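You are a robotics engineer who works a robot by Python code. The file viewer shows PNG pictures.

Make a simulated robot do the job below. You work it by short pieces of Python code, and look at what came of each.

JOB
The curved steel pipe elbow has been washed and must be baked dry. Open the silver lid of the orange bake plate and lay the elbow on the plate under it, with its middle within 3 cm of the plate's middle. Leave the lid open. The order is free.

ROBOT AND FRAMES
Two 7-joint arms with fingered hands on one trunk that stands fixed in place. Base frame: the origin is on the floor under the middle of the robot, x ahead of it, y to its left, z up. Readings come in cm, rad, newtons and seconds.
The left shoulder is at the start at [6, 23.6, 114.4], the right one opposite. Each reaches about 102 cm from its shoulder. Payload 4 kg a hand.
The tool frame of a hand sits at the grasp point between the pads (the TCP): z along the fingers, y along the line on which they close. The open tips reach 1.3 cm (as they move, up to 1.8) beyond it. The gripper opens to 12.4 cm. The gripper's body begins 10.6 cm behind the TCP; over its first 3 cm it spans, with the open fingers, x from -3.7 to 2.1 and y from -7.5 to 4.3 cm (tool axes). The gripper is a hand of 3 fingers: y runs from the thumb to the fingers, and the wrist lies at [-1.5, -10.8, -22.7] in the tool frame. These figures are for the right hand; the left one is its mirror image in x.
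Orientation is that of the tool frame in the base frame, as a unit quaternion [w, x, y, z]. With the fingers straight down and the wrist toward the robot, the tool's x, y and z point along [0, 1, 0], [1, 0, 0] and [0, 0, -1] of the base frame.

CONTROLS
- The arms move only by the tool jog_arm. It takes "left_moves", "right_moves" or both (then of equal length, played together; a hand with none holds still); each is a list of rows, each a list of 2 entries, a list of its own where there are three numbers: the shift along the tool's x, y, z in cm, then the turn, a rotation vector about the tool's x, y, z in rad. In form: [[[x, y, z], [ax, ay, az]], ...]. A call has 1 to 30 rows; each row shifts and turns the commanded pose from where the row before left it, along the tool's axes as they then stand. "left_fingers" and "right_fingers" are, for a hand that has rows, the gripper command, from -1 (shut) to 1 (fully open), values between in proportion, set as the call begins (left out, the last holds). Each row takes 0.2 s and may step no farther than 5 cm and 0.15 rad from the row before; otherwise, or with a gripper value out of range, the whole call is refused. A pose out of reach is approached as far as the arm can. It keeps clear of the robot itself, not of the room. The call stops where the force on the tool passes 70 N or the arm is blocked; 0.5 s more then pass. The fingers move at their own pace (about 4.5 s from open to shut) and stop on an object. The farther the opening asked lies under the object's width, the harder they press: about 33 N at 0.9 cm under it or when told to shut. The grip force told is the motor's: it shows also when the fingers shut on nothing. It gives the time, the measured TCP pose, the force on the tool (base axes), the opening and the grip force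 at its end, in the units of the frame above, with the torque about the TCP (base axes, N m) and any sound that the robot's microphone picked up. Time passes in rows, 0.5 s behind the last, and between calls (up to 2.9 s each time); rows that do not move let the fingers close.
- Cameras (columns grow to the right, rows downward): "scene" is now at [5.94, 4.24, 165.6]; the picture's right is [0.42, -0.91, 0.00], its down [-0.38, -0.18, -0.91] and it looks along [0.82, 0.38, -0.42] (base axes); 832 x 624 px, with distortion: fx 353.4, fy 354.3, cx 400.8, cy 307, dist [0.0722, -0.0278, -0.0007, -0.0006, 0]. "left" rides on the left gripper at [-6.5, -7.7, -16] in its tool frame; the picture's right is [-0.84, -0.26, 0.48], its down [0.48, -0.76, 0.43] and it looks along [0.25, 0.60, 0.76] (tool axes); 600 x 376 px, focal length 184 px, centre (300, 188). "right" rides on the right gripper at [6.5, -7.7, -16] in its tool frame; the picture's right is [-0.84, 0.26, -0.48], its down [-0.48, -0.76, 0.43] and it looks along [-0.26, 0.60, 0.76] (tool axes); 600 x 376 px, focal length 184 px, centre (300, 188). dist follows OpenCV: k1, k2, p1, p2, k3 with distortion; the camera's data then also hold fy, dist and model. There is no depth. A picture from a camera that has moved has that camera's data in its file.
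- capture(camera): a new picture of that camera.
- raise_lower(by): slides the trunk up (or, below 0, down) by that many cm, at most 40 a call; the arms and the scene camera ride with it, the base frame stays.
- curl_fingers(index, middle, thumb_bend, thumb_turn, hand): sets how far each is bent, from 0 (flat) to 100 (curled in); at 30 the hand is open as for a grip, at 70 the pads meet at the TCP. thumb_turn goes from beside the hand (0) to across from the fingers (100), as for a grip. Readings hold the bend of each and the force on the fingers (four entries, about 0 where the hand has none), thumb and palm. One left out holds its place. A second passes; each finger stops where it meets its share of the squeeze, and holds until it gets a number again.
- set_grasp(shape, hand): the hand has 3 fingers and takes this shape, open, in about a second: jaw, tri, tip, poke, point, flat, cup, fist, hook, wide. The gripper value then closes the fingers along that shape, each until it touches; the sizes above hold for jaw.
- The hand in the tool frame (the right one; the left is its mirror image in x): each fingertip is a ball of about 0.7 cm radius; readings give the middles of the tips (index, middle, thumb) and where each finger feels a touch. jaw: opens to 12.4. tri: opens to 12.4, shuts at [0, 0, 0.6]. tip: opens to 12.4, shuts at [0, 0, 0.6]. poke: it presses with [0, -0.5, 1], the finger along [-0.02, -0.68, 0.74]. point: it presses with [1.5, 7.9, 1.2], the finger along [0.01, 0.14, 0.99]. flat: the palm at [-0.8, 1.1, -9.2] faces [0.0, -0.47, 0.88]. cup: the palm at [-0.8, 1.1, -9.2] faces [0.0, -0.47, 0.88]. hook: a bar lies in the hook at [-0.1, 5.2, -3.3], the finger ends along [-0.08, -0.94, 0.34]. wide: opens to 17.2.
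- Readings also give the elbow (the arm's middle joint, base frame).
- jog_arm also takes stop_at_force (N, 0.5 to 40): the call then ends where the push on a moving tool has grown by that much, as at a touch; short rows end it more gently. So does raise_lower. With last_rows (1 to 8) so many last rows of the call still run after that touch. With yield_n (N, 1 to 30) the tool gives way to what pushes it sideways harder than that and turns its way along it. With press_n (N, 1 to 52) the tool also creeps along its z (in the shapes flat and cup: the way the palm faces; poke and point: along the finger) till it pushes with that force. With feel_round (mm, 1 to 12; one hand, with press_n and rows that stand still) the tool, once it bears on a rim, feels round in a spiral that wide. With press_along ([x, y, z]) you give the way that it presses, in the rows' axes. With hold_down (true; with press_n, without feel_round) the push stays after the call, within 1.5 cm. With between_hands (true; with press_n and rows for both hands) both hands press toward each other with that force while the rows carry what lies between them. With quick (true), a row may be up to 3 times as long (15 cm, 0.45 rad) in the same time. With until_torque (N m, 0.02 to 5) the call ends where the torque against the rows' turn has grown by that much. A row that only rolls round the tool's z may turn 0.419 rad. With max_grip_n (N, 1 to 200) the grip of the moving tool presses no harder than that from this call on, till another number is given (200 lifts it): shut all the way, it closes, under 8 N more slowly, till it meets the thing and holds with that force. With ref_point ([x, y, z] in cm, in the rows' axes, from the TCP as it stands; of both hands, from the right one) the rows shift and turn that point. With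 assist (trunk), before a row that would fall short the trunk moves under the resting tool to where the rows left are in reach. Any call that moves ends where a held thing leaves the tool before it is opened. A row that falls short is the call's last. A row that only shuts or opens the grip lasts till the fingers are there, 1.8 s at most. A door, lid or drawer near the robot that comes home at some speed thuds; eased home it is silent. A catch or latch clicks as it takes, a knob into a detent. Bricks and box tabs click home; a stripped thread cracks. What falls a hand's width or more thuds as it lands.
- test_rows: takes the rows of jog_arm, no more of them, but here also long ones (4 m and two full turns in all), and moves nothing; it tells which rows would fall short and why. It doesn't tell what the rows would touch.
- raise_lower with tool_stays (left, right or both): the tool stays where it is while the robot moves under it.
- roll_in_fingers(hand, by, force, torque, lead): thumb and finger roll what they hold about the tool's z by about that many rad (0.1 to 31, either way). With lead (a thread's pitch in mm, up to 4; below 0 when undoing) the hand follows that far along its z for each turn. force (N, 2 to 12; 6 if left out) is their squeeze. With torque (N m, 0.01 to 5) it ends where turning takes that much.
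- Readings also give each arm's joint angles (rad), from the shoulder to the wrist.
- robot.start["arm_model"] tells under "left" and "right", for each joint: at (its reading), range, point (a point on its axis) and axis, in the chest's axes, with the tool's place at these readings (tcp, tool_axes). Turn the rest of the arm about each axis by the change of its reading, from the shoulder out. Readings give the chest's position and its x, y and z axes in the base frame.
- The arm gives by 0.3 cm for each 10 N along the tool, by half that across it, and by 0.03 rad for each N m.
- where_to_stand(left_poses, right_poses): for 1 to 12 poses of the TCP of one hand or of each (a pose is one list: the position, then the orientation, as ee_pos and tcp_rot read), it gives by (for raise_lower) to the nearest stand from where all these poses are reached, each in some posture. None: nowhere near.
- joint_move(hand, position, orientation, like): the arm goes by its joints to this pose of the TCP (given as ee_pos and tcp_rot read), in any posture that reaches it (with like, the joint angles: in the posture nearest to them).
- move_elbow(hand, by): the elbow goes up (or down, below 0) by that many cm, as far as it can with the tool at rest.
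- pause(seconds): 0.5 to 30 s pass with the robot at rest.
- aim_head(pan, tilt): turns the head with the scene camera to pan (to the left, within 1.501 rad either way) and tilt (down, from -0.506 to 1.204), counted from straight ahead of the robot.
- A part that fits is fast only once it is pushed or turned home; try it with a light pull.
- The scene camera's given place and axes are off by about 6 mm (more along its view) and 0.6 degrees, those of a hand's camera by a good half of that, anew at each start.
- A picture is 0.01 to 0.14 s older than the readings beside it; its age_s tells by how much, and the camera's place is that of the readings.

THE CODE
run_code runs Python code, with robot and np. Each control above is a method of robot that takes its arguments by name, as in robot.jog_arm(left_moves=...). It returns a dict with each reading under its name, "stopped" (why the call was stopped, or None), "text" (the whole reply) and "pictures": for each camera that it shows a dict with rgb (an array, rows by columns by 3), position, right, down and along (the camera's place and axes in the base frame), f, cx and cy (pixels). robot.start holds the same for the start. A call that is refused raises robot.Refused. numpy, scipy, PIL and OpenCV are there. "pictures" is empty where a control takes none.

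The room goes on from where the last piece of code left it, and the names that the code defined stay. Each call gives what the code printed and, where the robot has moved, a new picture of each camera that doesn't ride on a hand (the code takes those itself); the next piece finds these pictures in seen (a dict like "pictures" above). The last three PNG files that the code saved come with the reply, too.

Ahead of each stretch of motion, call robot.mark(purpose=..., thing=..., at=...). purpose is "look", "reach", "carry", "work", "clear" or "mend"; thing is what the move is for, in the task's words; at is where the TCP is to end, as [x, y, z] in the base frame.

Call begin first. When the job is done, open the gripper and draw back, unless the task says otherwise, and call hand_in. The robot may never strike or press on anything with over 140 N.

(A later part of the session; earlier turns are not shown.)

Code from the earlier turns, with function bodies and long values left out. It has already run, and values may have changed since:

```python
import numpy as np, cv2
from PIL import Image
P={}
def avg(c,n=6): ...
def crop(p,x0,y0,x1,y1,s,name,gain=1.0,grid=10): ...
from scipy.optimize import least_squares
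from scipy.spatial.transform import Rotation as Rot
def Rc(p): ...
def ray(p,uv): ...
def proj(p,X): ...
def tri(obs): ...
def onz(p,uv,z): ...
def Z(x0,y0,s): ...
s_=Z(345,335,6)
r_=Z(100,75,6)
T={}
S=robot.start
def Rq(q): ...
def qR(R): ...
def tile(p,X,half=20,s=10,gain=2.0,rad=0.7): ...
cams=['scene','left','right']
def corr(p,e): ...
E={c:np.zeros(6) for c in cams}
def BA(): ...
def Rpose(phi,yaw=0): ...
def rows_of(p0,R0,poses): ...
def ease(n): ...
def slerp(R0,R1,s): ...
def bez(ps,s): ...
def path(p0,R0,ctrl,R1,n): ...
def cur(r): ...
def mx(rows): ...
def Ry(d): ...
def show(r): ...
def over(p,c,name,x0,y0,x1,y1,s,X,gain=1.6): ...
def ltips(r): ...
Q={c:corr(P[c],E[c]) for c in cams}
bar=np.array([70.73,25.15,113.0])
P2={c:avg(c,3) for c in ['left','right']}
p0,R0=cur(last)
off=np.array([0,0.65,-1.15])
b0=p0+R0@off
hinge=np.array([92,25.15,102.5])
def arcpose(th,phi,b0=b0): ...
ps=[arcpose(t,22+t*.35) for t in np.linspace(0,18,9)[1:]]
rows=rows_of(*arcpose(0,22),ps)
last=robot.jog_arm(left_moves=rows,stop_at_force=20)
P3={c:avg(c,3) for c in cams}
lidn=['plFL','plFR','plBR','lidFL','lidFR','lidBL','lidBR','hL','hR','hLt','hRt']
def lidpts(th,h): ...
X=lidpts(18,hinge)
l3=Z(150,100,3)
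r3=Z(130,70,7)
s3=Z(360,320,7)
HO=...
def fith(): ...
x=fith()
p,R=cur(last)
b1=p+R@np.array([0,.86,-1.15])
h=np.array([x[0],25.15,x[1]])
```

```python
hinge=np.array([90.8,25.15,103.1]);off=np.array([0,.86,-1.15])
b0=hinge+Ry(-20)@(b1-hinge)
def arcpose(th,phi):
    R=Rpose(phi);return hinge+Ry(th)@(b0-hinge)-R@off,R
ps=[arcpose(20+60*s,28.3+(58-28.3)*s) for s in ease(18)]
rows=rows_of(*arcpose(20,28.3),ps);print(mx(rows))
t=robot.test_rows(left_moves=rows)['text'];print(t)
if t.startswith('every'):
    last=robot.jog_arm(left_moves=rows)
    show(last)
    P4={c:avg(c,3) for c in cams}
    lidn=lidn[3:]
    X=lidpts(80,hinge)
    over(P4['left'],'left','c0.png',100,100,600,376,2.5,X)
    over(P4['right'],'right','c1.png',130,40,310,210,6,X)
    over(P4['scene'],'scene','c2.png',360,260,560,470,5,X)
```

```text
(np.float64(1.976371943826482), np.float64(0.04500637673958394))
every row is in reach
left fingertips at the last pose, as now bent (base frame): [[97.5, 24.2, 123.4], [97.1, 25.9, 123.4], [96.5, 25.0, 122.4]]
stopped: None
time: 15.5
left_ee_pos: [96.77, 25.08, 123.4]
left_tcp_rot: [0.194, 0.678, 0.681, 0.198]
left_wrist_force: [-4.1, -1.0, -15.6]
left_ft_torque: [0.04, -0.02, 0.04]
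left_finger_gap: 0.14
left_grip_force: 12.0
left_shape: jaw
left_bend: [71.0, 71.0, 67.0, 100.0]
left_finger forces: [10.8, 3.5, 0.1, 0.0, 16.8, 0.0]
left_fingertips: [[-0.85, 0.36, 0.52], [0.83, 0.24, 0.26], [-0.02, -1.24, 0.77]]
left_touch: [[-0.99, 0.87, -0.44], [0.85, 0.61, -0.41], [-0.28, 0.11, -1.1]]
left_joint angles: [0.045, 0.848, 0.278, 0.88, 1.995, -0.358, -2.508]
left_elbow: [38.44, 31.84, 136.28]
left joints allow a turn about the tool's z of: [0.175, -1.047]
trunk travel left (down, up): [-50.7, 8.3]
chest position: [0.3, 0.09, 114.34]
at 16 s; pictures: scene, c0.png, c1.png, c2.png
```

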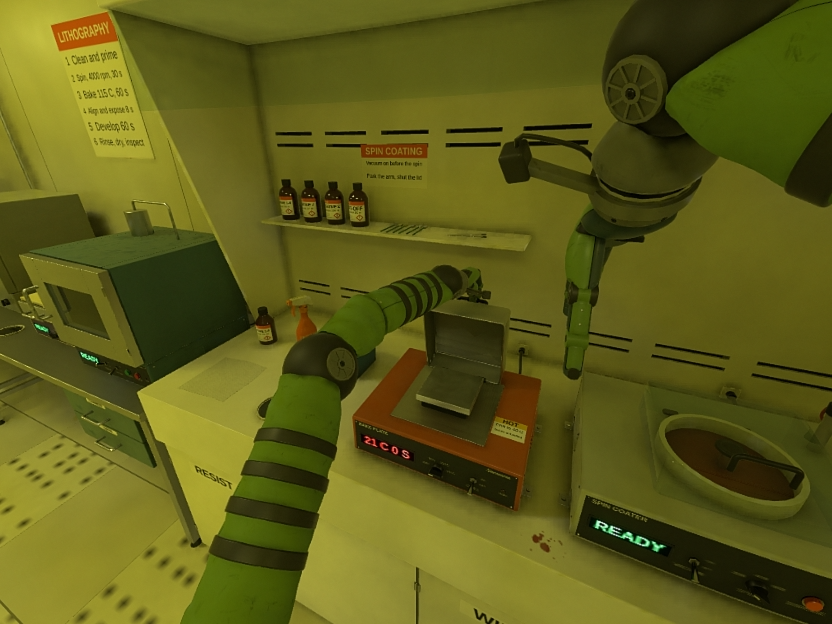

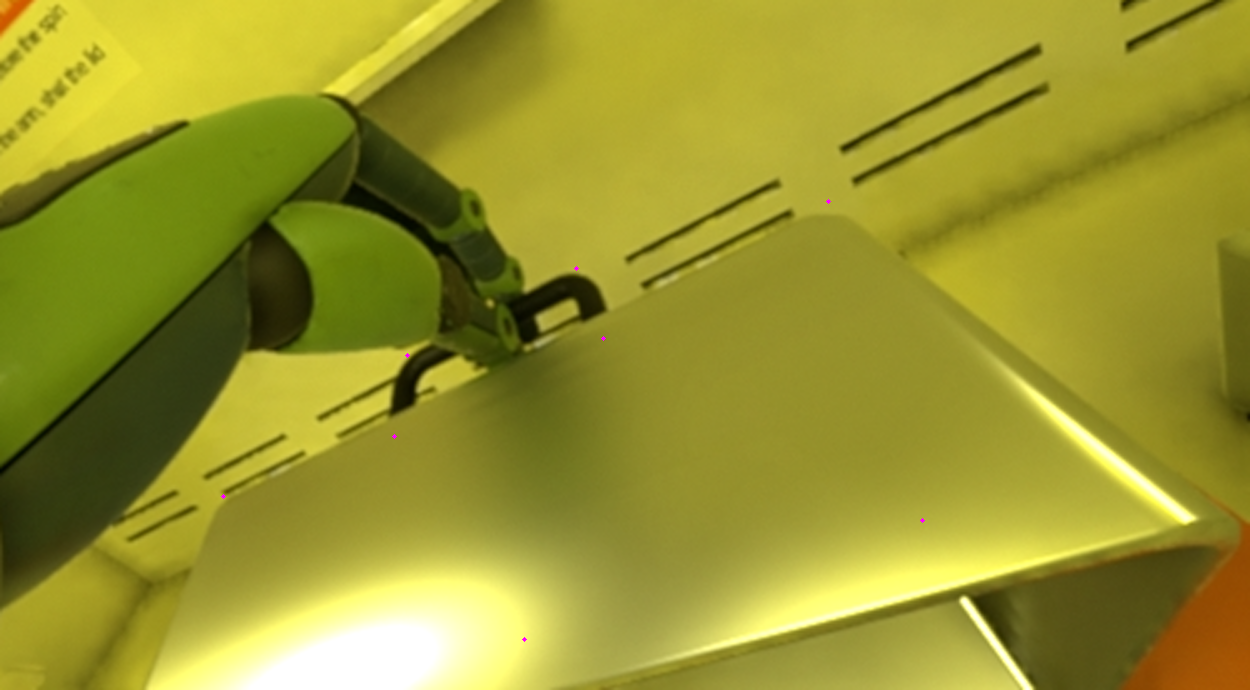

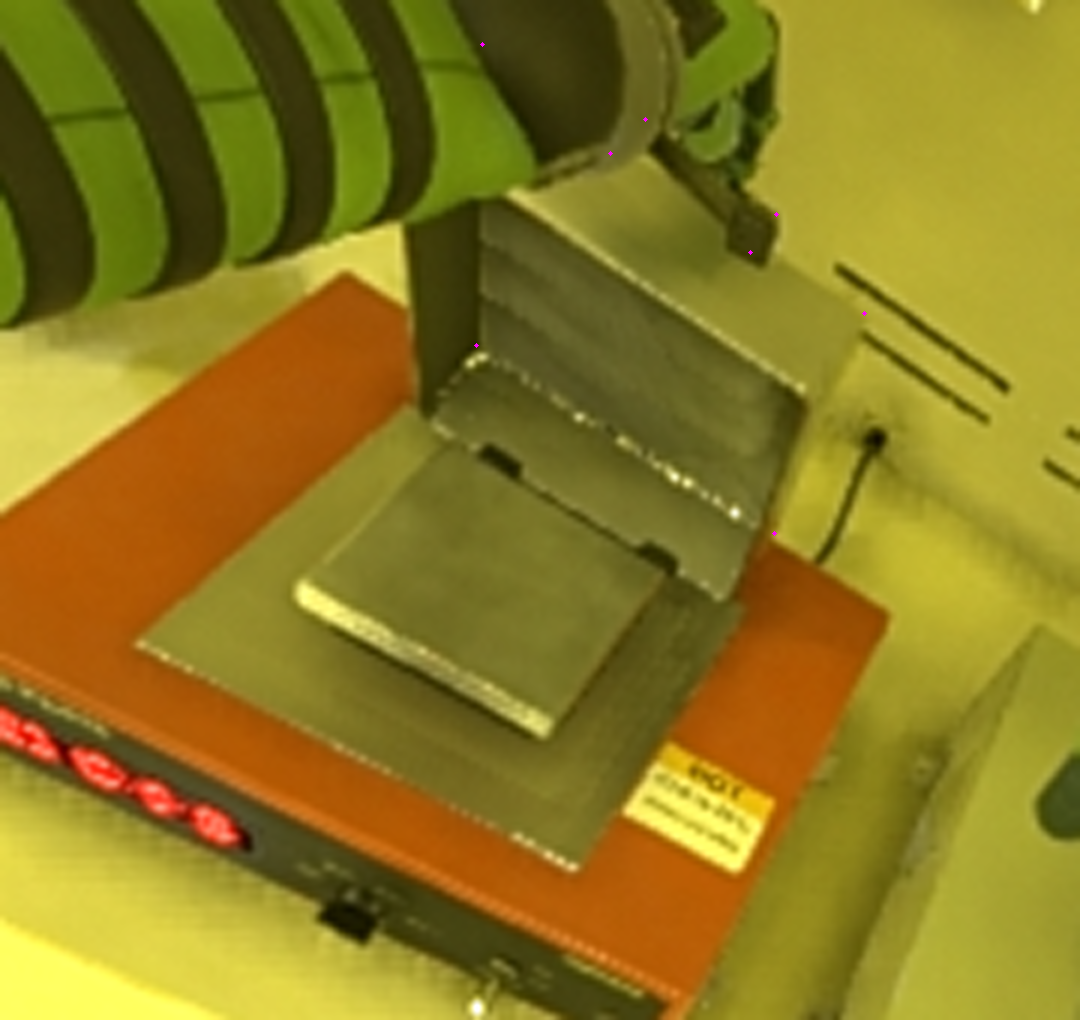

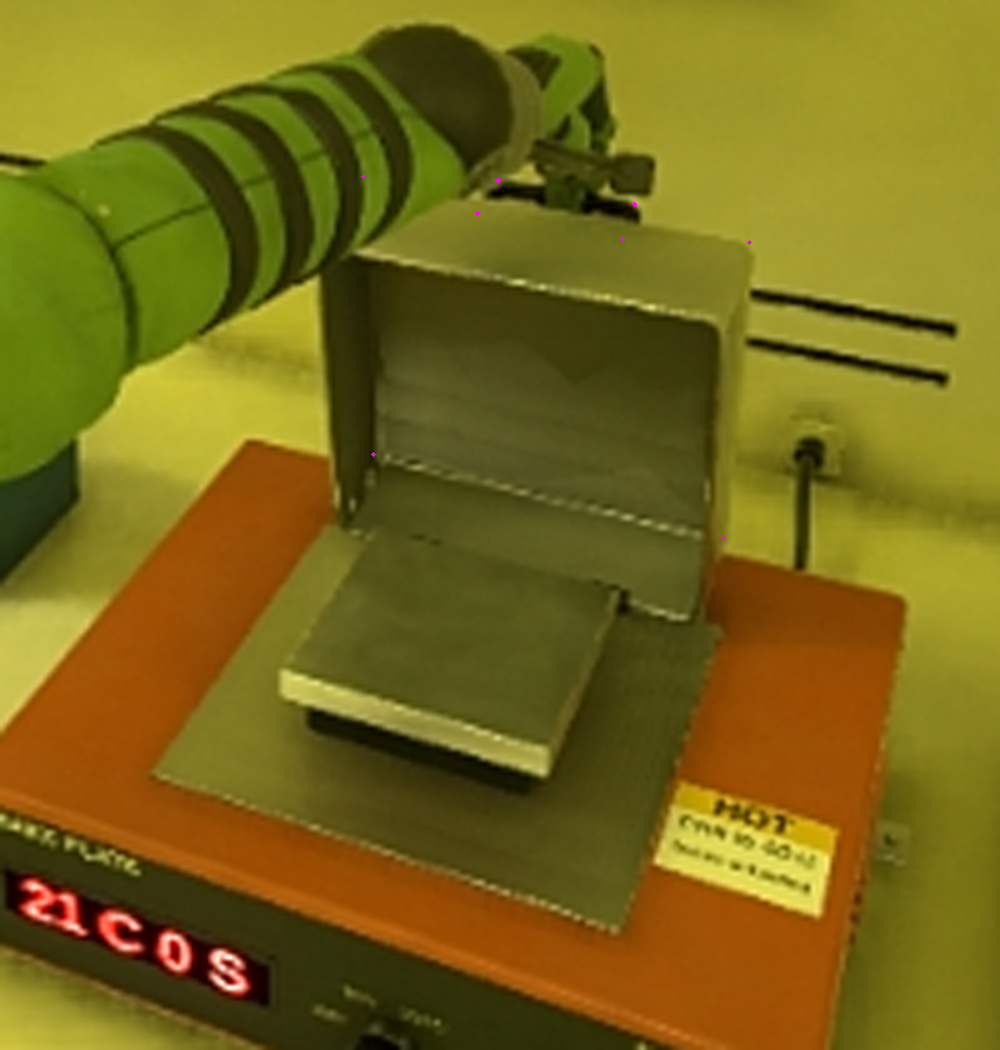

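```python
r4=Z(130,40,6);s4=Z(360,260,5)
Q4={c:corr(P4[c],E[c]) for c in cams}
PL={}
for n,a,b in [('FL',(280,671),(301,579)),('FR',(551,748),(553,716)),('BR',(620,586),(668,573)),('BL',(381,531),(452,443)),('sheetFL',(152,774),(135,643)),('sheetFR',(620,933),(578,870))]:
    X,e=tri([(Q4['scene'],s4(*a)),(Q4['right'],r4(*b))]);PL[n]=X;print(n,X.round(2),e)
print(np.mean([PL[n] for n in ['FL','FR','BR','BL']],0))
for z in [102.3,102.8]: print('hinge',onz(Q4['right'],r4(500,461),z),onz(Q4['right'],r4(658,556),z))
p,R=cur(last);b2=p+R@np.array([0,.47,-.76]);print(b2)
B=np.array([[70.68,113.03],b1[[0,2]],b2[[0,2]]])
s=least_squares(lambda x:list((np.linalg.norm(B-x[:2],axis=1)-x[2])/.1)+[(x[0]-90.7)/.5,(x[1]-102.7)/.5],[90.8,103,22.4]);print(s.x,s.fun)
hinge=np.array([s.x[0],25.15,s.x[1]])
ang=lambda b:np.degrees(np.arctan2(b[2]-hinge[2],-(b[0]-hinge[0])))
th2=ang(b2)-ang(bar);print(th2)
off=np.array([0,.6,-.9]);b0=hinge+Ry(-th2)@(b2-hinge)
for th,ph in [(86,58),(90,60),(93,61),(95,62),(100,66),(105,70)]:
    ps=[arcpose(th2+(th-th2)*s,58+(ph-58)*s) for s in ease(6)]
    print(th,ph,ps[-1][0].round(1),robot.test_rows(left_moves=rows_of(p,R,ps))['text'].split('\n')[0])
    print('   ',robot.where_to_stand(left_poses=[ps[-1][0].tolist()+qR(ps[-1][1])])['text'])
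```

```text
FL [ 73.15  32.31 106.2 ] [array([-0., -0.]), array([0., 0.])]
FR [ 72.95  18.28 106.62] [array([-0.5, -0.2]), array([0.4, 0.2])]
BR [ 85.62  17.9  107.54] [array([0.1, 0. ]), array([-0.1, -0. ])]
BL [ 86.63  31.88 106.4 ] [array([-0.3, -0.2]), array([0.3, 0.2])]
sheetFL [ 67.28  36.86 102.63] [array([-0.3, -0.2]), array([0.3, 0.2])]
sheetFR [ 67.53  13.27 102.26] [array([-0.2, -0. ]), array([0.1, 0. ])]
[ 79.58823556  25.09161015 106.6912785 ]
hinge [ 91.20772645  31.03430447 102.3       ] [ 91.25529473  19.96905937 102.3       ]
hinge [ 90.74548965  30.84097425 102.8       ] [ 90.79265706  19.86898034 102.8       ]
[ 96.76304546  25.07615521 124.29355294]
[ 90.48352051 102.94016472  22.27755842] [-0.51803073  0.71787001 -0.19983928 -0.43295898  0.48032944]
79.39907193772558
86 58 [ 99.1  25.1 122.3] every row is in reach
    by: None
90 60 [100.5  25.1 121.7] every row is in reach
    by: None
93 61 [101.5  25.1 121.1] left hand would fall short: row 5 (row 5: joint 7 at its end (1 is at the shoulder); short by 0.6 cm and 0.0 rad; the last pose is in reach with the trunk moved by 5.0 cm; with assist the robot looks for a place from which the rows are in reach)
    by: None
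95 62 [102.2  25.1 120.7] left hand would fall short: row 4, 5, 6 (row 4: joint 7 at its end (1 is at the shoulder); short by 0.4 cm and 0.0 rad; no clear posture reaches the last pose from here; it does with the tool turned by [0.0, -0.524, 0.0] rad about the base axes; with assist the robot looks for a place from which the rows are in reach)
    by: None
100 66 [103.7  25.1 119.7] left hand would fall short: row 3, 4, 5, 6 (row 3: joint 7 at its end (1 is at the shoulder); short by 0.4 cm and 0.0 rad; no clear posture reaches the last pose from here; with assist the robot looks for a place from which the rows are in reach)
    by: None
105 70 [105.1  25.1 118.4] left hand would fall short: row 3, 4, 5, 6 (row 3: joint 7 at its end (1 is at the shoulder); short by 1.6 cm and 0.035 rad; no clear posture reaches the last pose from here; with assist the robot looks for a place from which the rows are in reach)
    by: None
at 16 s; pictures: scene
```

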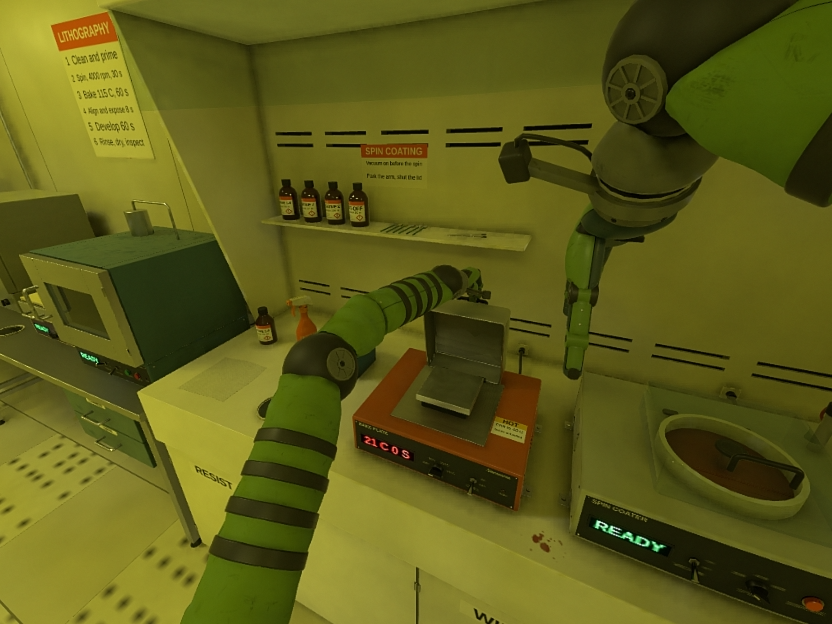

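```python
off=np.array([0,.72,-1.05])
ps=[arcpose(th2+(90.5-th2)*s,58+2*s) for s in np.linspace(0,1,7)[1:]]
rows=rows_of(p,R,ps)
print(robot.test_rows(left_moves=rows)['text'])
robot.mark(purpose='work',thing='silver lid of the bake plate',at=ps[-1][0].tolist())
last=robot.jog_arm(left_moves=rows,stop_at_force=14)
show(last);print(ps[-1][0])
P5={c:avg(c,3) for c in cams}
X=lidpts(90.5,hinge)
over(P5['left'],'left','c0.png',100,100,600,376,2.5,X)
over(P5['right'],'right','c1.png',130,40,310,210,6,X)
```

```text
every row is in reach
left fingertips at the last pose, as now bent (base frame): [[101.2, 24.2, 121.3], [101.0, 25.9, 121.4], [100.0, 25.0, 120.3]]
stopped: None
time: 17.8
left_ee_pos: [100.87, 25.12, 121.74]
left_tcp_rot: [0.184, 0.685, 0.681, 0.183]
left_wrist_force: [-6.0, 1.0, -11.5]
left_ft_torque: [0.06, -0.01, 0.07]
left_finger_gap: 0.15
left_grip_force: 12.2
left_shape: jaw
left_bend: [71.0, 71.0, 67.0, 100.0]
left_finger forces: [12.5, 2.7, 0.0, 0.0, 18.0, 0.0]
left_fingertips: [[-0.76, 0.4, 0.44], [0.83, 0.24, 0.26], [-0.01, -1.07, 0.8]]
left_touch: [[-0.88, 0.77, -0.56], [0.85, 0.55, -0.37], [-0.22, 0.03, -1.01]]
left_joint angles: [0.031, 1.129, 0.527, 0.374, 2.138, -0.569, -2.955]
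left_elbow: [43.39, 27.75, 127.54]
left joints allow a turn about the tool's z of: [0.0, -0.349]
trunk travel left (down, up): [-50.7, 8.3]
chest position: [0.27, 0.08, 114.34]
[100.6583501   25.07615521 121.41564836]
at 18 s; pictures: scene, c0.png, c1.png
```

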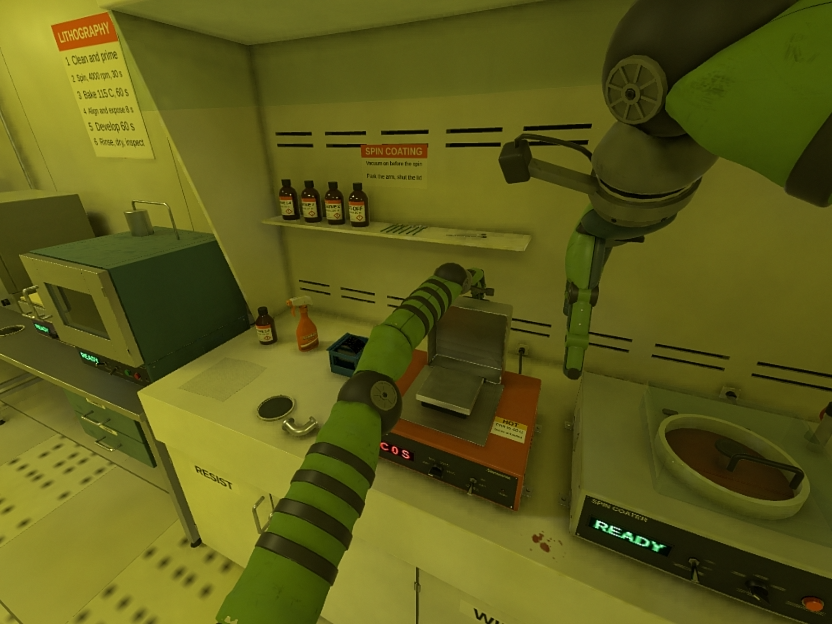

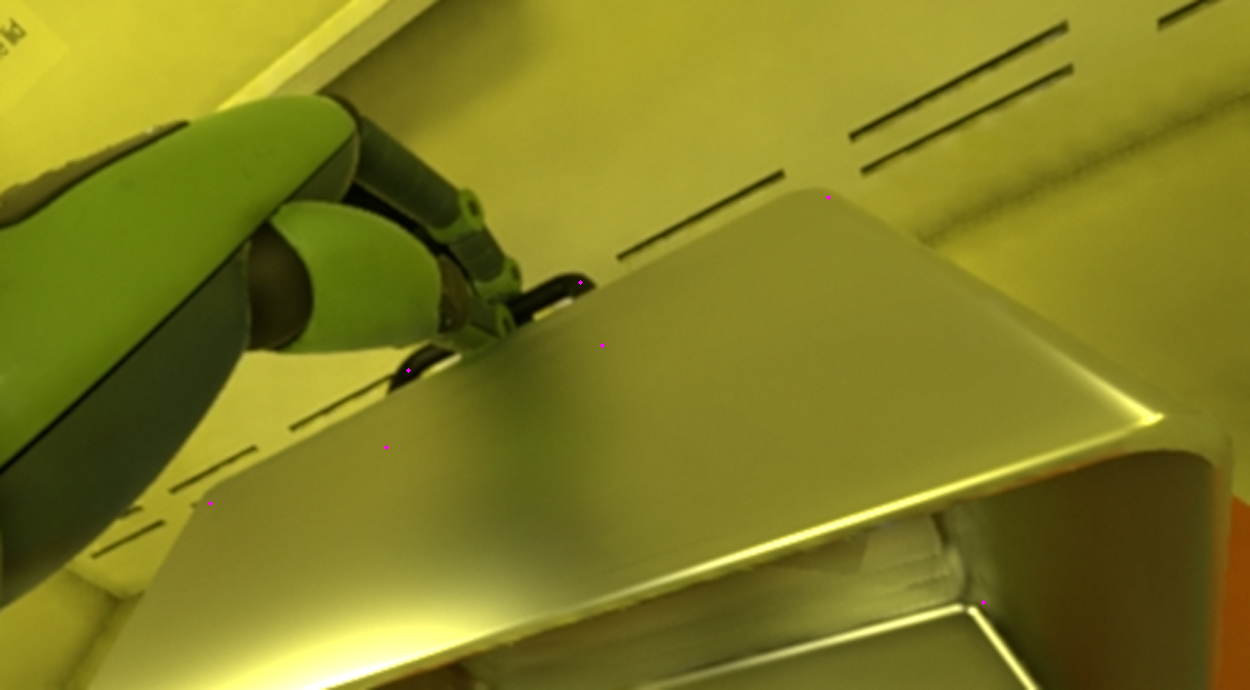

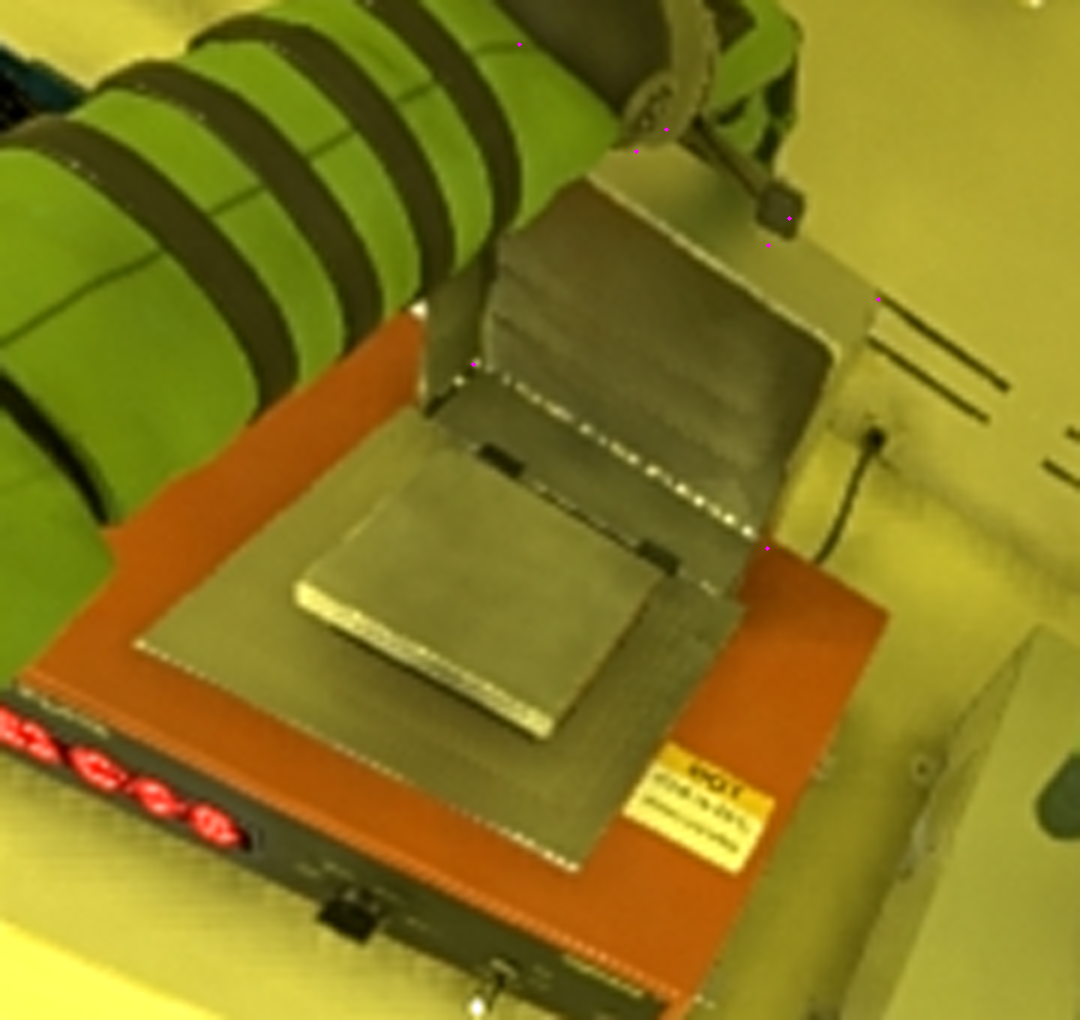

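```python
p,R=cur(last)
up=p+[-0.2,0,6.5]
ps=[(p,R)]*3+path(p,R,[up],Rpose(52),9)
rows=rows_of(p,R,ps)
t=robot.test_rows(left_moves=rows)['text'];print(t)
if t.startswith('every'):
    robot.mark(purpose='clear',thing='silver lid of the bake plate',at=up.tolist())
    last=robot.jog_arm(left_moves=rows,left_fingers=2.2/6.2-1)
    show(last)
    P5={c:avg(c,3) for c in cams}
    X=lidpts(90.5,hinge)
    over(P5['left'],'left','c0.png',100,100,600,376,2.5,X)
    over(P5['right'],'right','c1.png',130,40,310,210,6,X)
```

```text
every row is in reach
left fingertips at the last pose, as now bent (base frame): [[101.1, 24.2, 127.9], [100.8, 25.9, 127.9], [100.1, 25.0, 126.8]]
stopped: None
time: 22.8
left_ee_pos: [100.45, 25.14, 128.13]
left_tcp_rot: [0.23, 0.67, 0.669, 0.227]
left_wrist_force: [1.0, 0.3, -0.3]
left_ft_torque: [0.01, 0.0, -0.01]
left_finger_gap: 2.29
left_grip_force: 0.2
left_shape: jaw
left_bend: [63.0, 63.0, 63.0, 100.0]
left_finger forces: [0.1, 0.0, 0.0, 0.0, 0.1, 0.1]
left_fingertips: [[-0.85, 1.83, 0.49], [0.94, 1.86, 0.38], [0.04, -1.89, 0.74]]
left_joint angles: [0.044, 1.0, 0.466, 0.548, 2.039, -0.426, -2.759]
left_elbow: [41.22, 29.58, 131.86]
left joints allow a turn about the tool's z of: [0.0, -0.524]
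trunk travel left (down, up): [-50.6, 8.4]
chest position: [0.24, 0.03, 114.41]
at 23 s; pictures: scene, c0.png, c1.png
```

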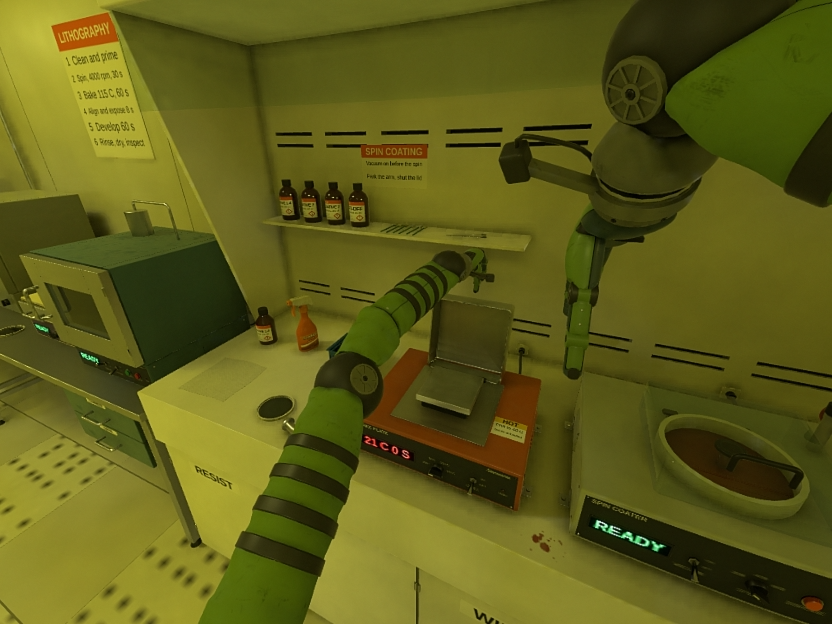

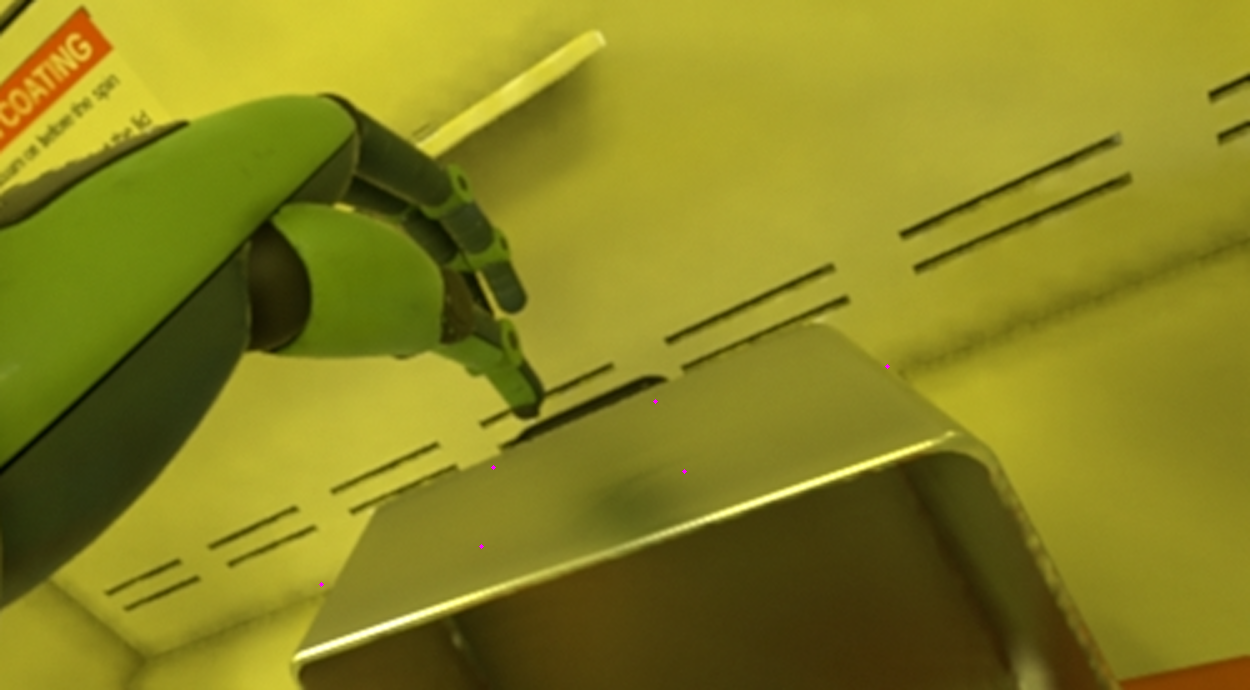

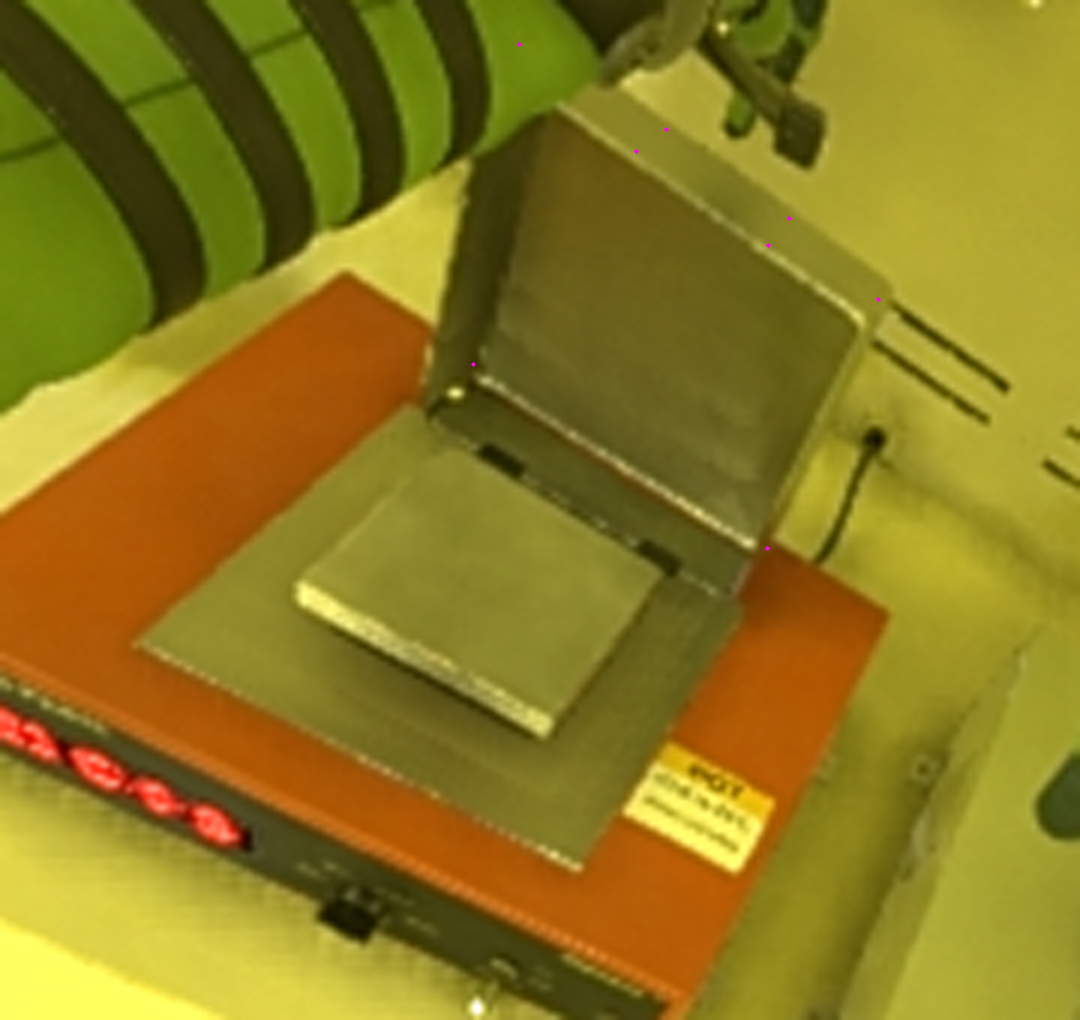

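```python
def ctile(p,cx,cy,half=14,s=14,gain=1.7):
    x0,y0=cx-half,cy-half
    im=np.clip(p['rgb'][y0:y0+2*half,x0:x0+2*half]*gain,0,255).astype(np.uint8)
    return cv2.resize(im,None,fx=s,fy=s,interpolation=cv2.INTER_CUBIC)
def redc(p,cx,cy,half=14):
    im=p['rgb'][cy-half:cy+half,cx-half:cx+half];w=im[...,0]/(im[...,1]+1);w=np.clip(w-np.median(w)-0.05,0,None)
    yy,xx=np.mgrid[cy-half:cy+half,cx-half:cx+half];return (w*xx).sum()/w.sum(),(w*yy).sum()/w.sum()
o=[(Q['scene'],redc(P['scene'],541,542)),(Q['left'],redc(P['left'],481,147,10)),(Q['right'],redc(P['right'],246,232,9))]
print('stain',tri(o))
print('bluebox foot',tri([(Q['scene'],s_(75,266)),(Q['right'],r_(196,121))]))
def elbow_model(c,yaw,L=5.4,Rb=3.2,r=1.15,rf=1.9,zb=89.6):
    # local: u toward the inside of the bend, v along the chord; origin at mid-bend centreline
    cl=[];tg=[]
    for a in np.linspace(-np.pi/4,np.pi/4,7): cl.append([Rb*(1-np.cos(a)),Rb*np.sin(a),0]);tg.append([np.sin(a),np.cos(a),0])
    cl=np.array(cl);tg=np.array(tg)
    cl=np.vstack([cl[0]-tg[0]*(L-Rb),cl,cl[-1]+tg[-1]*(L-Rb)]);tg=np.vstack([tg[0],tg,tg[-1]])
    return cl,tg
def rings(M,yaw,tilt,L,Rb,r,rf):
    cl,tg=elbow_model(None,0,L,Rb)
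    Rm=Rot.from_euler('z',yaw,degrees=True).as_matrix()@Ry(-tilt)
    out=[];t=np.linspace(0,2*np.pi,40)[:,None]
    for i,(c,g) in enumerate(zip(cl,tg)):
        n=np.cross(g,[0,0,1.])
        for rr in ([r,rf] if i in(0,len(cl)-1) else [r]): out.append((c+rr*(np.cos(t)*n+np.sin(t)*np.array([0,0,1.])))@Rm.T+M)
    return out
def draw(q,rs,x0,y0,w,h,s,gain=1.5):
    im=np.clip(q['rgb'][y0:y0+h,x0:x0+w]*gain,0,255).astype(np.uint8)
    im=np.ascontiguousarray(cv2.resize(im,None,fx=s,fy=s,interpolation=cv2.INTER_CUBIC))
    for r in rs: cv2.polylines(im,[((proj(q,r)-[x0,y0]+.5)*s).astype(np.int32)],True,(255,0,255),1)
    return im
rs=rings(np.array([61.8,63.3,91.3]),24,5,5.3,3.2,1.15,1.9)
Image.fromarray(np.vstack([np.hstack([draw(Q['scene'],rs,270,405,60,40,11),draw(Q['left'],rs,270,205,60,40,11)]),np.hstack([draw(Q['right'],rs,20,108,60,40,11),np.zeros((440,660,3),np.uint8)])])).save('t.png')
```

```text
stain (array([60.05546857, -1.05348206, 89.85998605]), [array([-0. ,  0.2]), array([ 0.1, -0.1]), array([-0. , -0.1])])
bluebox foot (array([90.87300079, 62.24046625, 89.52795916]), [array([-0., -0.]), array([0., 0.])])
at 23 s; pictures: t.png
```

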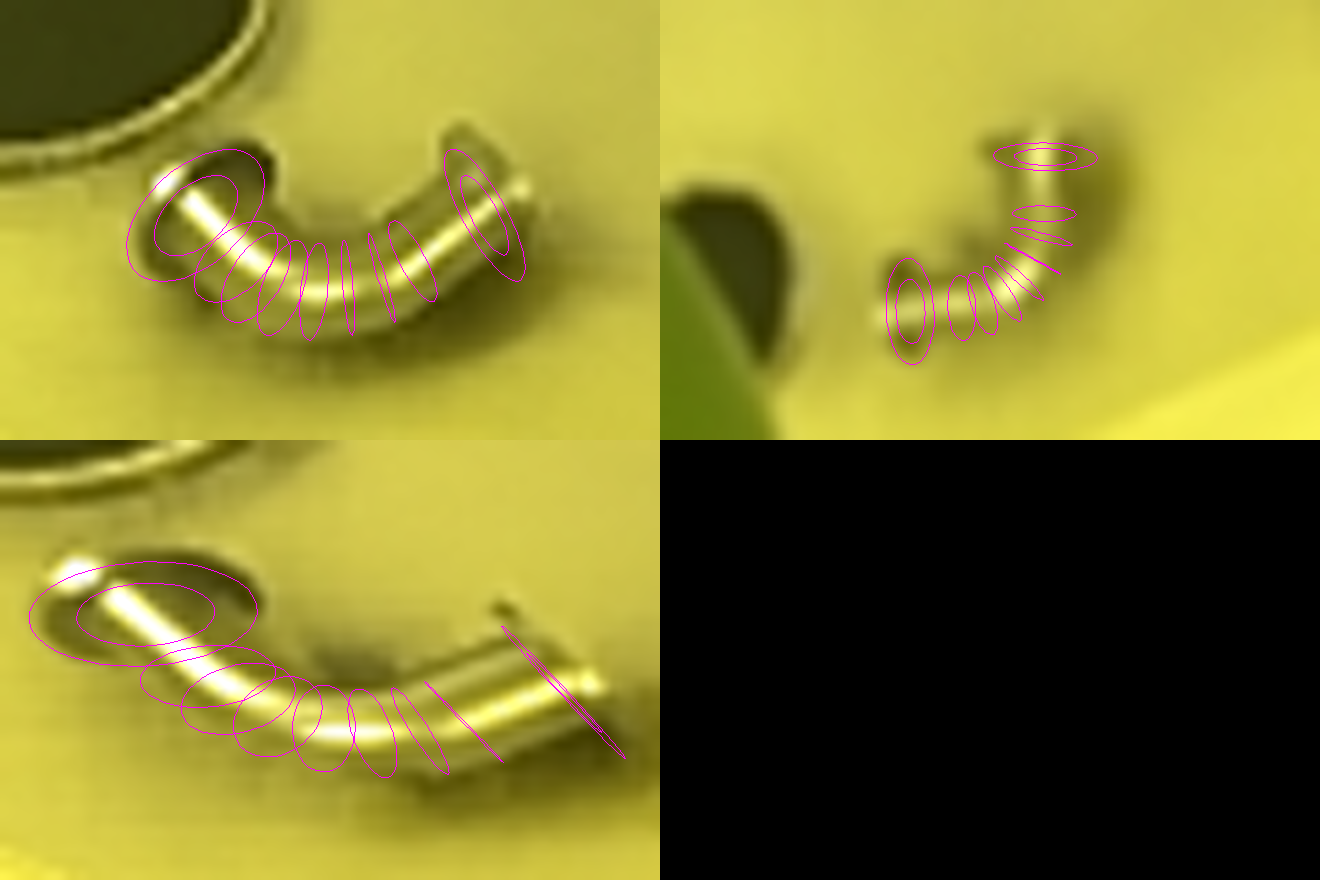

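```python
p,R=cur(last)
Re=Rpose(92,26);above=np.array([62,63.3,100.5])
ps=path(p,R,[[88,26,139],[62,62,130],above],Re,24)
rows=rows_of(p,R,ps);print(mx(rows))
t=robot.test_rows(left_moves=rows);print(t['text'],t.keys())
AM=S['arm_model']['left']
def fk(q,chest=np.array([0.2,0.05,114.3])):
    Rr=np.eye(3);t=np.zeros(3);pts=[]
    for a,pt,q0,qi in zip(AM['axis'],AM['point'],AM['at'],q):
        a=np.array(a);pt=np.array(pt);pts.append(Rr@pt+t+chest)
        Ri=Rot.from_rotvec(a/np.linalg.norm(a)*(qi-q0)).as_matrix()
        t=t+Rr@(pt-Ri@pt);Rr=Rr@Ri
    return Rr@np.array(AM['tcp'])+t+chest,Rr@np.array(AM['tool_axes']).T,pts
print(fk(last['left_joint angles'])[0])
lo,hi=np.array(AM['range']).T
def ik(pt,Rt,q0):
    f=lambda q:np.concatenate([(fk(q)[0]-pt),30*Rot.from_matrix(fk(q)[1].T@Rt).as_rotvec(),0.3*(q-q0)])
    s=least_squares(f,np.clip(q0,lo+1e-3,hi-1e-3),bounds=(lo,hi));return s.x,np.linalg.norm(s.fun[:6])
q=np.array(last['left_joint angles'])
for pt,Rt in ps:
    q,e=ik(pt,Rt,q);print(pt.round(1),q.round(2),round(e,2))
```

```text
(np.float64(5.162531726368184), np.float64(0.053765933302824476))
every row is in reach
left fingertips at the last pose, as now bent (base frame): [[64.0, 63.1, 99.7], [63.4, 64.7, 99.8], [60.4, 62.2, 99.5]] dict_keys(['stopped', 'text', 'every row is in reach', 'left fingertips at the last pose, as now bent (base frame)', 'pictures'])
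[100.29172937  24.93901334 128.28286028]
[100.3  25.2 128.3] [ 0.05  1.    0.48  0.54  2.05 -0.44 -2.78] 0.0
[ 99.8  25.2 128.7] [ 0.05  0.98  0.46  0.56  2.04 -0.44 -2.75] 0.0
[ 99.   25.4 129.3] [ 0.05  0.95  0.45  0.6   2.04 -0.46 -2.72] 0.0
[ 97.8  25.8 130. ] [ 0.05  0.9   0.43  0.66  2.03 -0.48 -2.68] 0.0
[ 96.2  26.5 130.9] [ 0.06  0.85  0.42  0.73  2.03 -0.5  -2.64] 0.0
[ 94.2  27.6 131.6] [ 0.07  0.78  0.41  0.81  2.04 -0.53 -2.6 ] 0.0
[ 91.9  29.2 132.2] [ 0.1   0.71  0.41  0.89  2.05 -0.55 -2.58] 0.0
[ 89.2  31.3 132.5] [ 0.14  0.63  0.41  0.98  2.08 -0.57 -2.57] 0.0
[ 86.2  33.9 132.5] [ 0.2   0.55  0.42  1.08  2.12 -0.59 -2.57] 0.0
[ 83.  37. 132.] [ 0.27  0.48  0.43  1.16  2.18 -0.6  -2.6 ] 0.0
[ 79.8  40.4 131. ] [ 0.35  0.41  0.44  1.25  2.24 -0.6  -2.64] 0.0
[ 76.6  44.1 129.5] [ 0.45  0.35  0.46  1.32  2.32 -0.59 -2.7 ] 0.0
[ 73.5  47.7 127.4] [ 0.54  0.3   0.46  1.39  2.4  -0.57 -2.77] 0.0
[ 70.7  51.1 124.9] [ 0.63  0.27  0.47  1.44  2.47 -0.55 -2.84] 0.0
[ 68.3  54.2 122. ] [ 0.71  0.26  0.47  1.48  2.53 -0.53 -2.9 ] 0.0
[ 66.3  56.9 118.8] [ 0.77  0.27  0.46  1.52  2.56 -0.51 -2.94] 0.0
[ 64.7  59.1 115.5] [ 0.81  0.29  0.44  1.54  2.56 -0.49 -2.96] 0.0
[ 63.5  60.7 112.1] [ 0.83  0.32  0.41  1.56  2.55 -0.47 -2.95] 0.0
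[ 62.8  61.9 109. ] [ 0.84  0.35  0.38  1.57  2.53 -0.44 -2.93] 0.0
[ 62.3  62.6 106.2] [ 0.83  0.38  0.34  1.58  2.5  -0.42 -2.9 ] 0.0
[ 62.1  63.  103.8] [ 0.81  0.42  0.31  1.58  2.47 -0.41 -2.87] 0.0
[ 62.   63.2 102. ] [ 0.8   0.44  0.28  1.58  2.44 -0.39 -2.85] 0.0
[ 62.   63.3 100.9] [ 0.79  0.46  0.26  1.58  2.43 -0.38 -2.83] 0.0
[ 62.   63.3 100.5] [ 0.78  0.46  0.26  1.58  2.43 -0.38 -2.82] 0.0
at 23 s; pictures: scene
```

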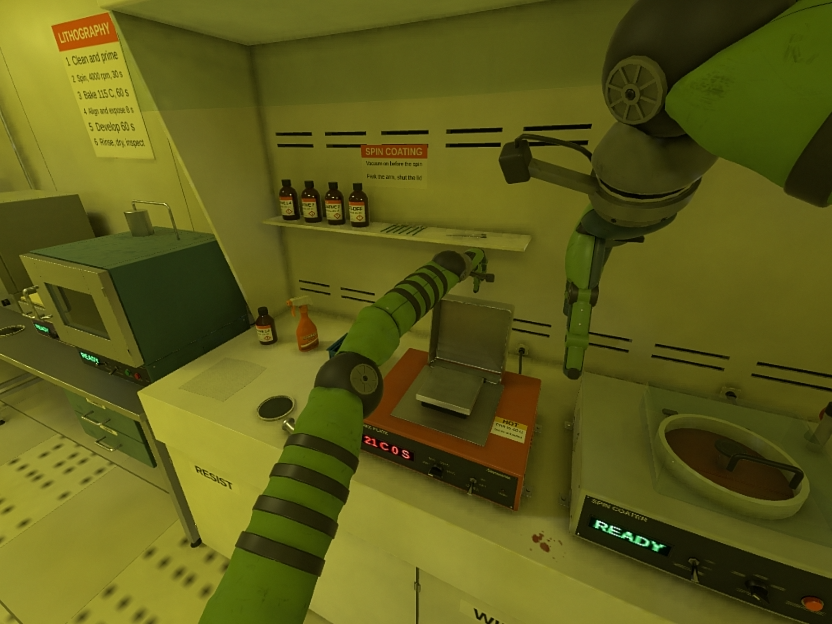

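```python
ps=path(p,R,[[90,26,141],[62,62,128],above],Re,26)
rows=rows_of(p,R,ps);print(mx(rows))
for yw in [26,10,0,-15]:
    Rp=Rpose(92,yw)
    ch=ps[1::2]+[(np.array([62,63.3,91.5]),Re),(np.array([62,63.3,108]),Re),(np.array([70,45,116]),slerp(Re,Rp,.5)),(np.array([78.5,25,114]),Rp),(np.array([78.5,25,108]),Rp),(np.array([78,25,120]),Rp),(np.array([55,35,130]),Rp)]
    print(yw,robot.test_rows(left_moves=rows_of(p,R,ch))['text'].split('\n')[0])
    q=np.array(last['left_joint angles'])
    for i,(pt,Rt) in enumerate(ch):
        q,e=ik(pt,Rt,q)
        if i>=13: print('   ',pt.round(1),q.round(2),round(e,2))
```

```text
(np.float64(4.898332248331767), np.float64(0.04965108535630744))
26 every row is in reach
    [62.  63.3 91.5] [ 0.7   0.58  0.08  1.61  2.34 -0.2  -2.71] 0.01
    [ 62.   63.3 108. ] [ 0.76  0.38  0.28  1.51  2.57 -0.52 -2.95] 0.0
    [ 70  45 116] [ 0.35  0.38  0.25  1.47  2.3  -0.77 -2.47] 0.01
    [ 78.5  25.  114. ] [-0.03  0.65  0.2   1.26  2.14 -0.94 -2.13] 0.0
    [ 78.5  25.  108. ] [-0.01  0.69  0.16  1.35  2.08 -0.84 -2.03] 0.0
    [ 78  25 120] [-0.04  0.62  0.23  1.16  2.19 -1.06 -2.22] 0.0
    [ 55  35 130] [ 0.02 -0.04  0.15  1.73  2.4  -1.02 -2.4 ] 0.0
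10 every row is in reach
    [62.  63.3 91.5] [ 0.7   0.58  0.08  1.61  2.34 -0.2  -2.71] 0.01
    [ 62.   63.3 108. ] [ 0.76  0.38  0.28  1.51  2.57 -0.52 -2.95] 0.0
    [ 70  45 116] [ 0.41  0.38  0.31  1.46  2.4  -0.73 -2.68] 0.0
    [ 78.5  25.  114. ] [ 0.06  0.63  0.28  1.28  2.24 -0.82 -2.47] 0.0
    [ 78.5  25.  108. ] [ 0.07  0.67  0.23  1.37  2.18 -0.7  -2.38] 0.0
    [ 78  25 120] [ 0.04  0.6   0.31  1.19  2.29 -0.94 -2.54] 0.0
    [ 55  35 130] [ 0.12 -0.06  0.18  1.73  2.61 -0.91 -2.81] 0.01
0 every row is in reach
    [62.  63.3 91.5] [ 0.7   0.58  0.08  1.61  2.34 -0.2  -2.71] 0.01
    [ 62.   63.3 108. ] [ 0.76  0.38  0.28  1.51  2.57 -0.52 -2.95] 0.0
    [ 70  45 116] [ 0.46  0.39  0.35  1.45  2.46 -0.72 -2.82] 0.0
    [ 78.5  25.  114. ] [ 0.13  0.64  0.35  1.28  2.33 -0.79 -2.71] 0.0
    [ 78.5  25.  108. ] [ 0.14  0.67  0.3   1.36  2.27 -0.66 -2.63] 0.0
    [ 78  25 120] [ 0.11  0.61  0.38  1.18  2.38 -0.91 -2.77] 0.0
    [ 55  35 130] [-0.77 -0.08 -0.69  1.71  2.66 -0.92 -3.  ] 0.1
-15 every row is in reach
    [62.  63.3 91.5] [ 0.7   0.58  0.08  1.61  2.34 -0.2  -2.71] 0.01
    [ 62.   63.3 108. ] [ 0.76  0.38  0.28  1.51  2.57 -0.52 -2.95] 0.0
    [ 70  45 116] [ 0.56  0.4   0.46  1.43  2.52 -0.73 -3.  ] 0.0
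    [ 78.5  25.  114. ] [ 0.34  0.71  0.68  1.23  2.3  -0.85 -3.  ] 0.01
    [ 78.5  25.  108. ] [ 0.36  0.74  0.63  1.32  2.25 -0.73 -2.95] 0.0
    [ 78  25 120] [ 0.36  0.72  0.84  1.13  2.23 -1.02 -3.  ] 0.01
    [ 55  35 130] [ 1.37  0.57  1.93  1.67  2.16 -1.26 -2.9 ] 0.01
at 23 s; pictures: scene
```

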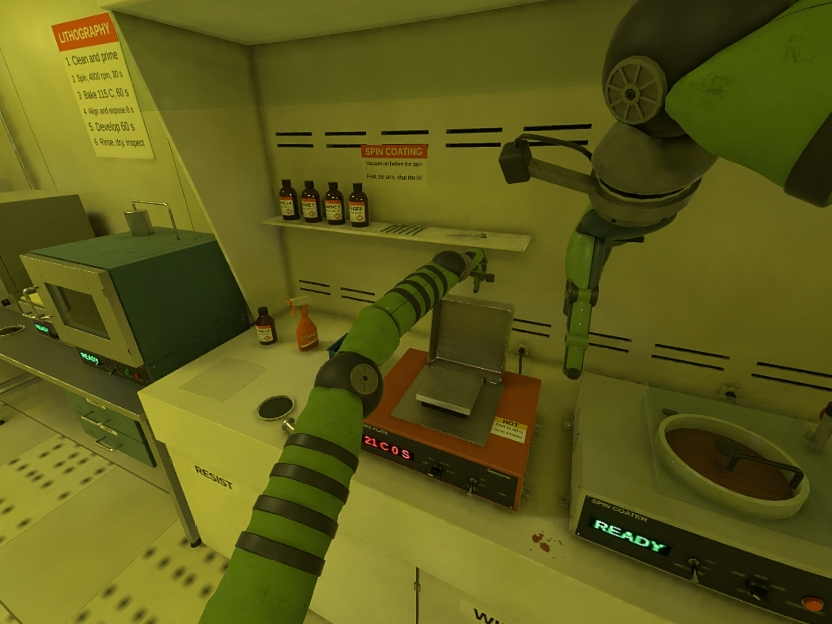

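```python
robot.mark(purpose='reach',thing='curved steel pipe elbow',at=[62,63.3,91.6])
last=robot.jog_arm(left_moves=rows,left_fingers=4.8/6.2-1)
show(last)
P6={c:avg(c,4) for c in cams};Q6={c:corr(P6[c],E[c]) for c in cams}
rs=rings(np.array([61.9,63.3,91.0]),26,12,5.4,3.2,1.15,1.9)
Image.fromarray(draw(Q6['left'],rs,240,160,180,150,6)).save('c0.png')
crop(P6['left'],240,160,420,310,6,'c1.png',1.4)
```

```text
stopped: None
time: 28.9
left_ee_pos: [62.05, 63.01, 100.21]
left_tcp_rot: [-0.006, 0.531, 0.847, -0.014]
left_wrist_force: [-0.7, 0.2, -0.5]
left_ft_torque: [0.01, 0.0, 0.02]
left_finger_gap: 4.68
left_grip_force: 0.0
left_shape: jaw
left_bend: [55.0, 55.0, 56.0, 100.0]
left_finger forces: [0.1, 0.0, 0.0, 0.0, 0.0, 0.0]
left_fingertips: [[-0.81, 3.01, 0.46], [0.89, 3.15, 0.47], [-0.07, -3.14, 0.66]]
left_joint angles: [1.011, 0.506, 0.581, 1.588, 2.129, -0.466, -2.616]
left_elbow: [19.54, 51.3, 139.62]
left joints allow a turn about the tool's z of: [0.175, -2.443]
trunk travel left (down, up): [-50.6, 8.4]
chest position: [0.19, 0.15, 114.28]
at 29 s; pictures: scene, c0.png, c1.png
```

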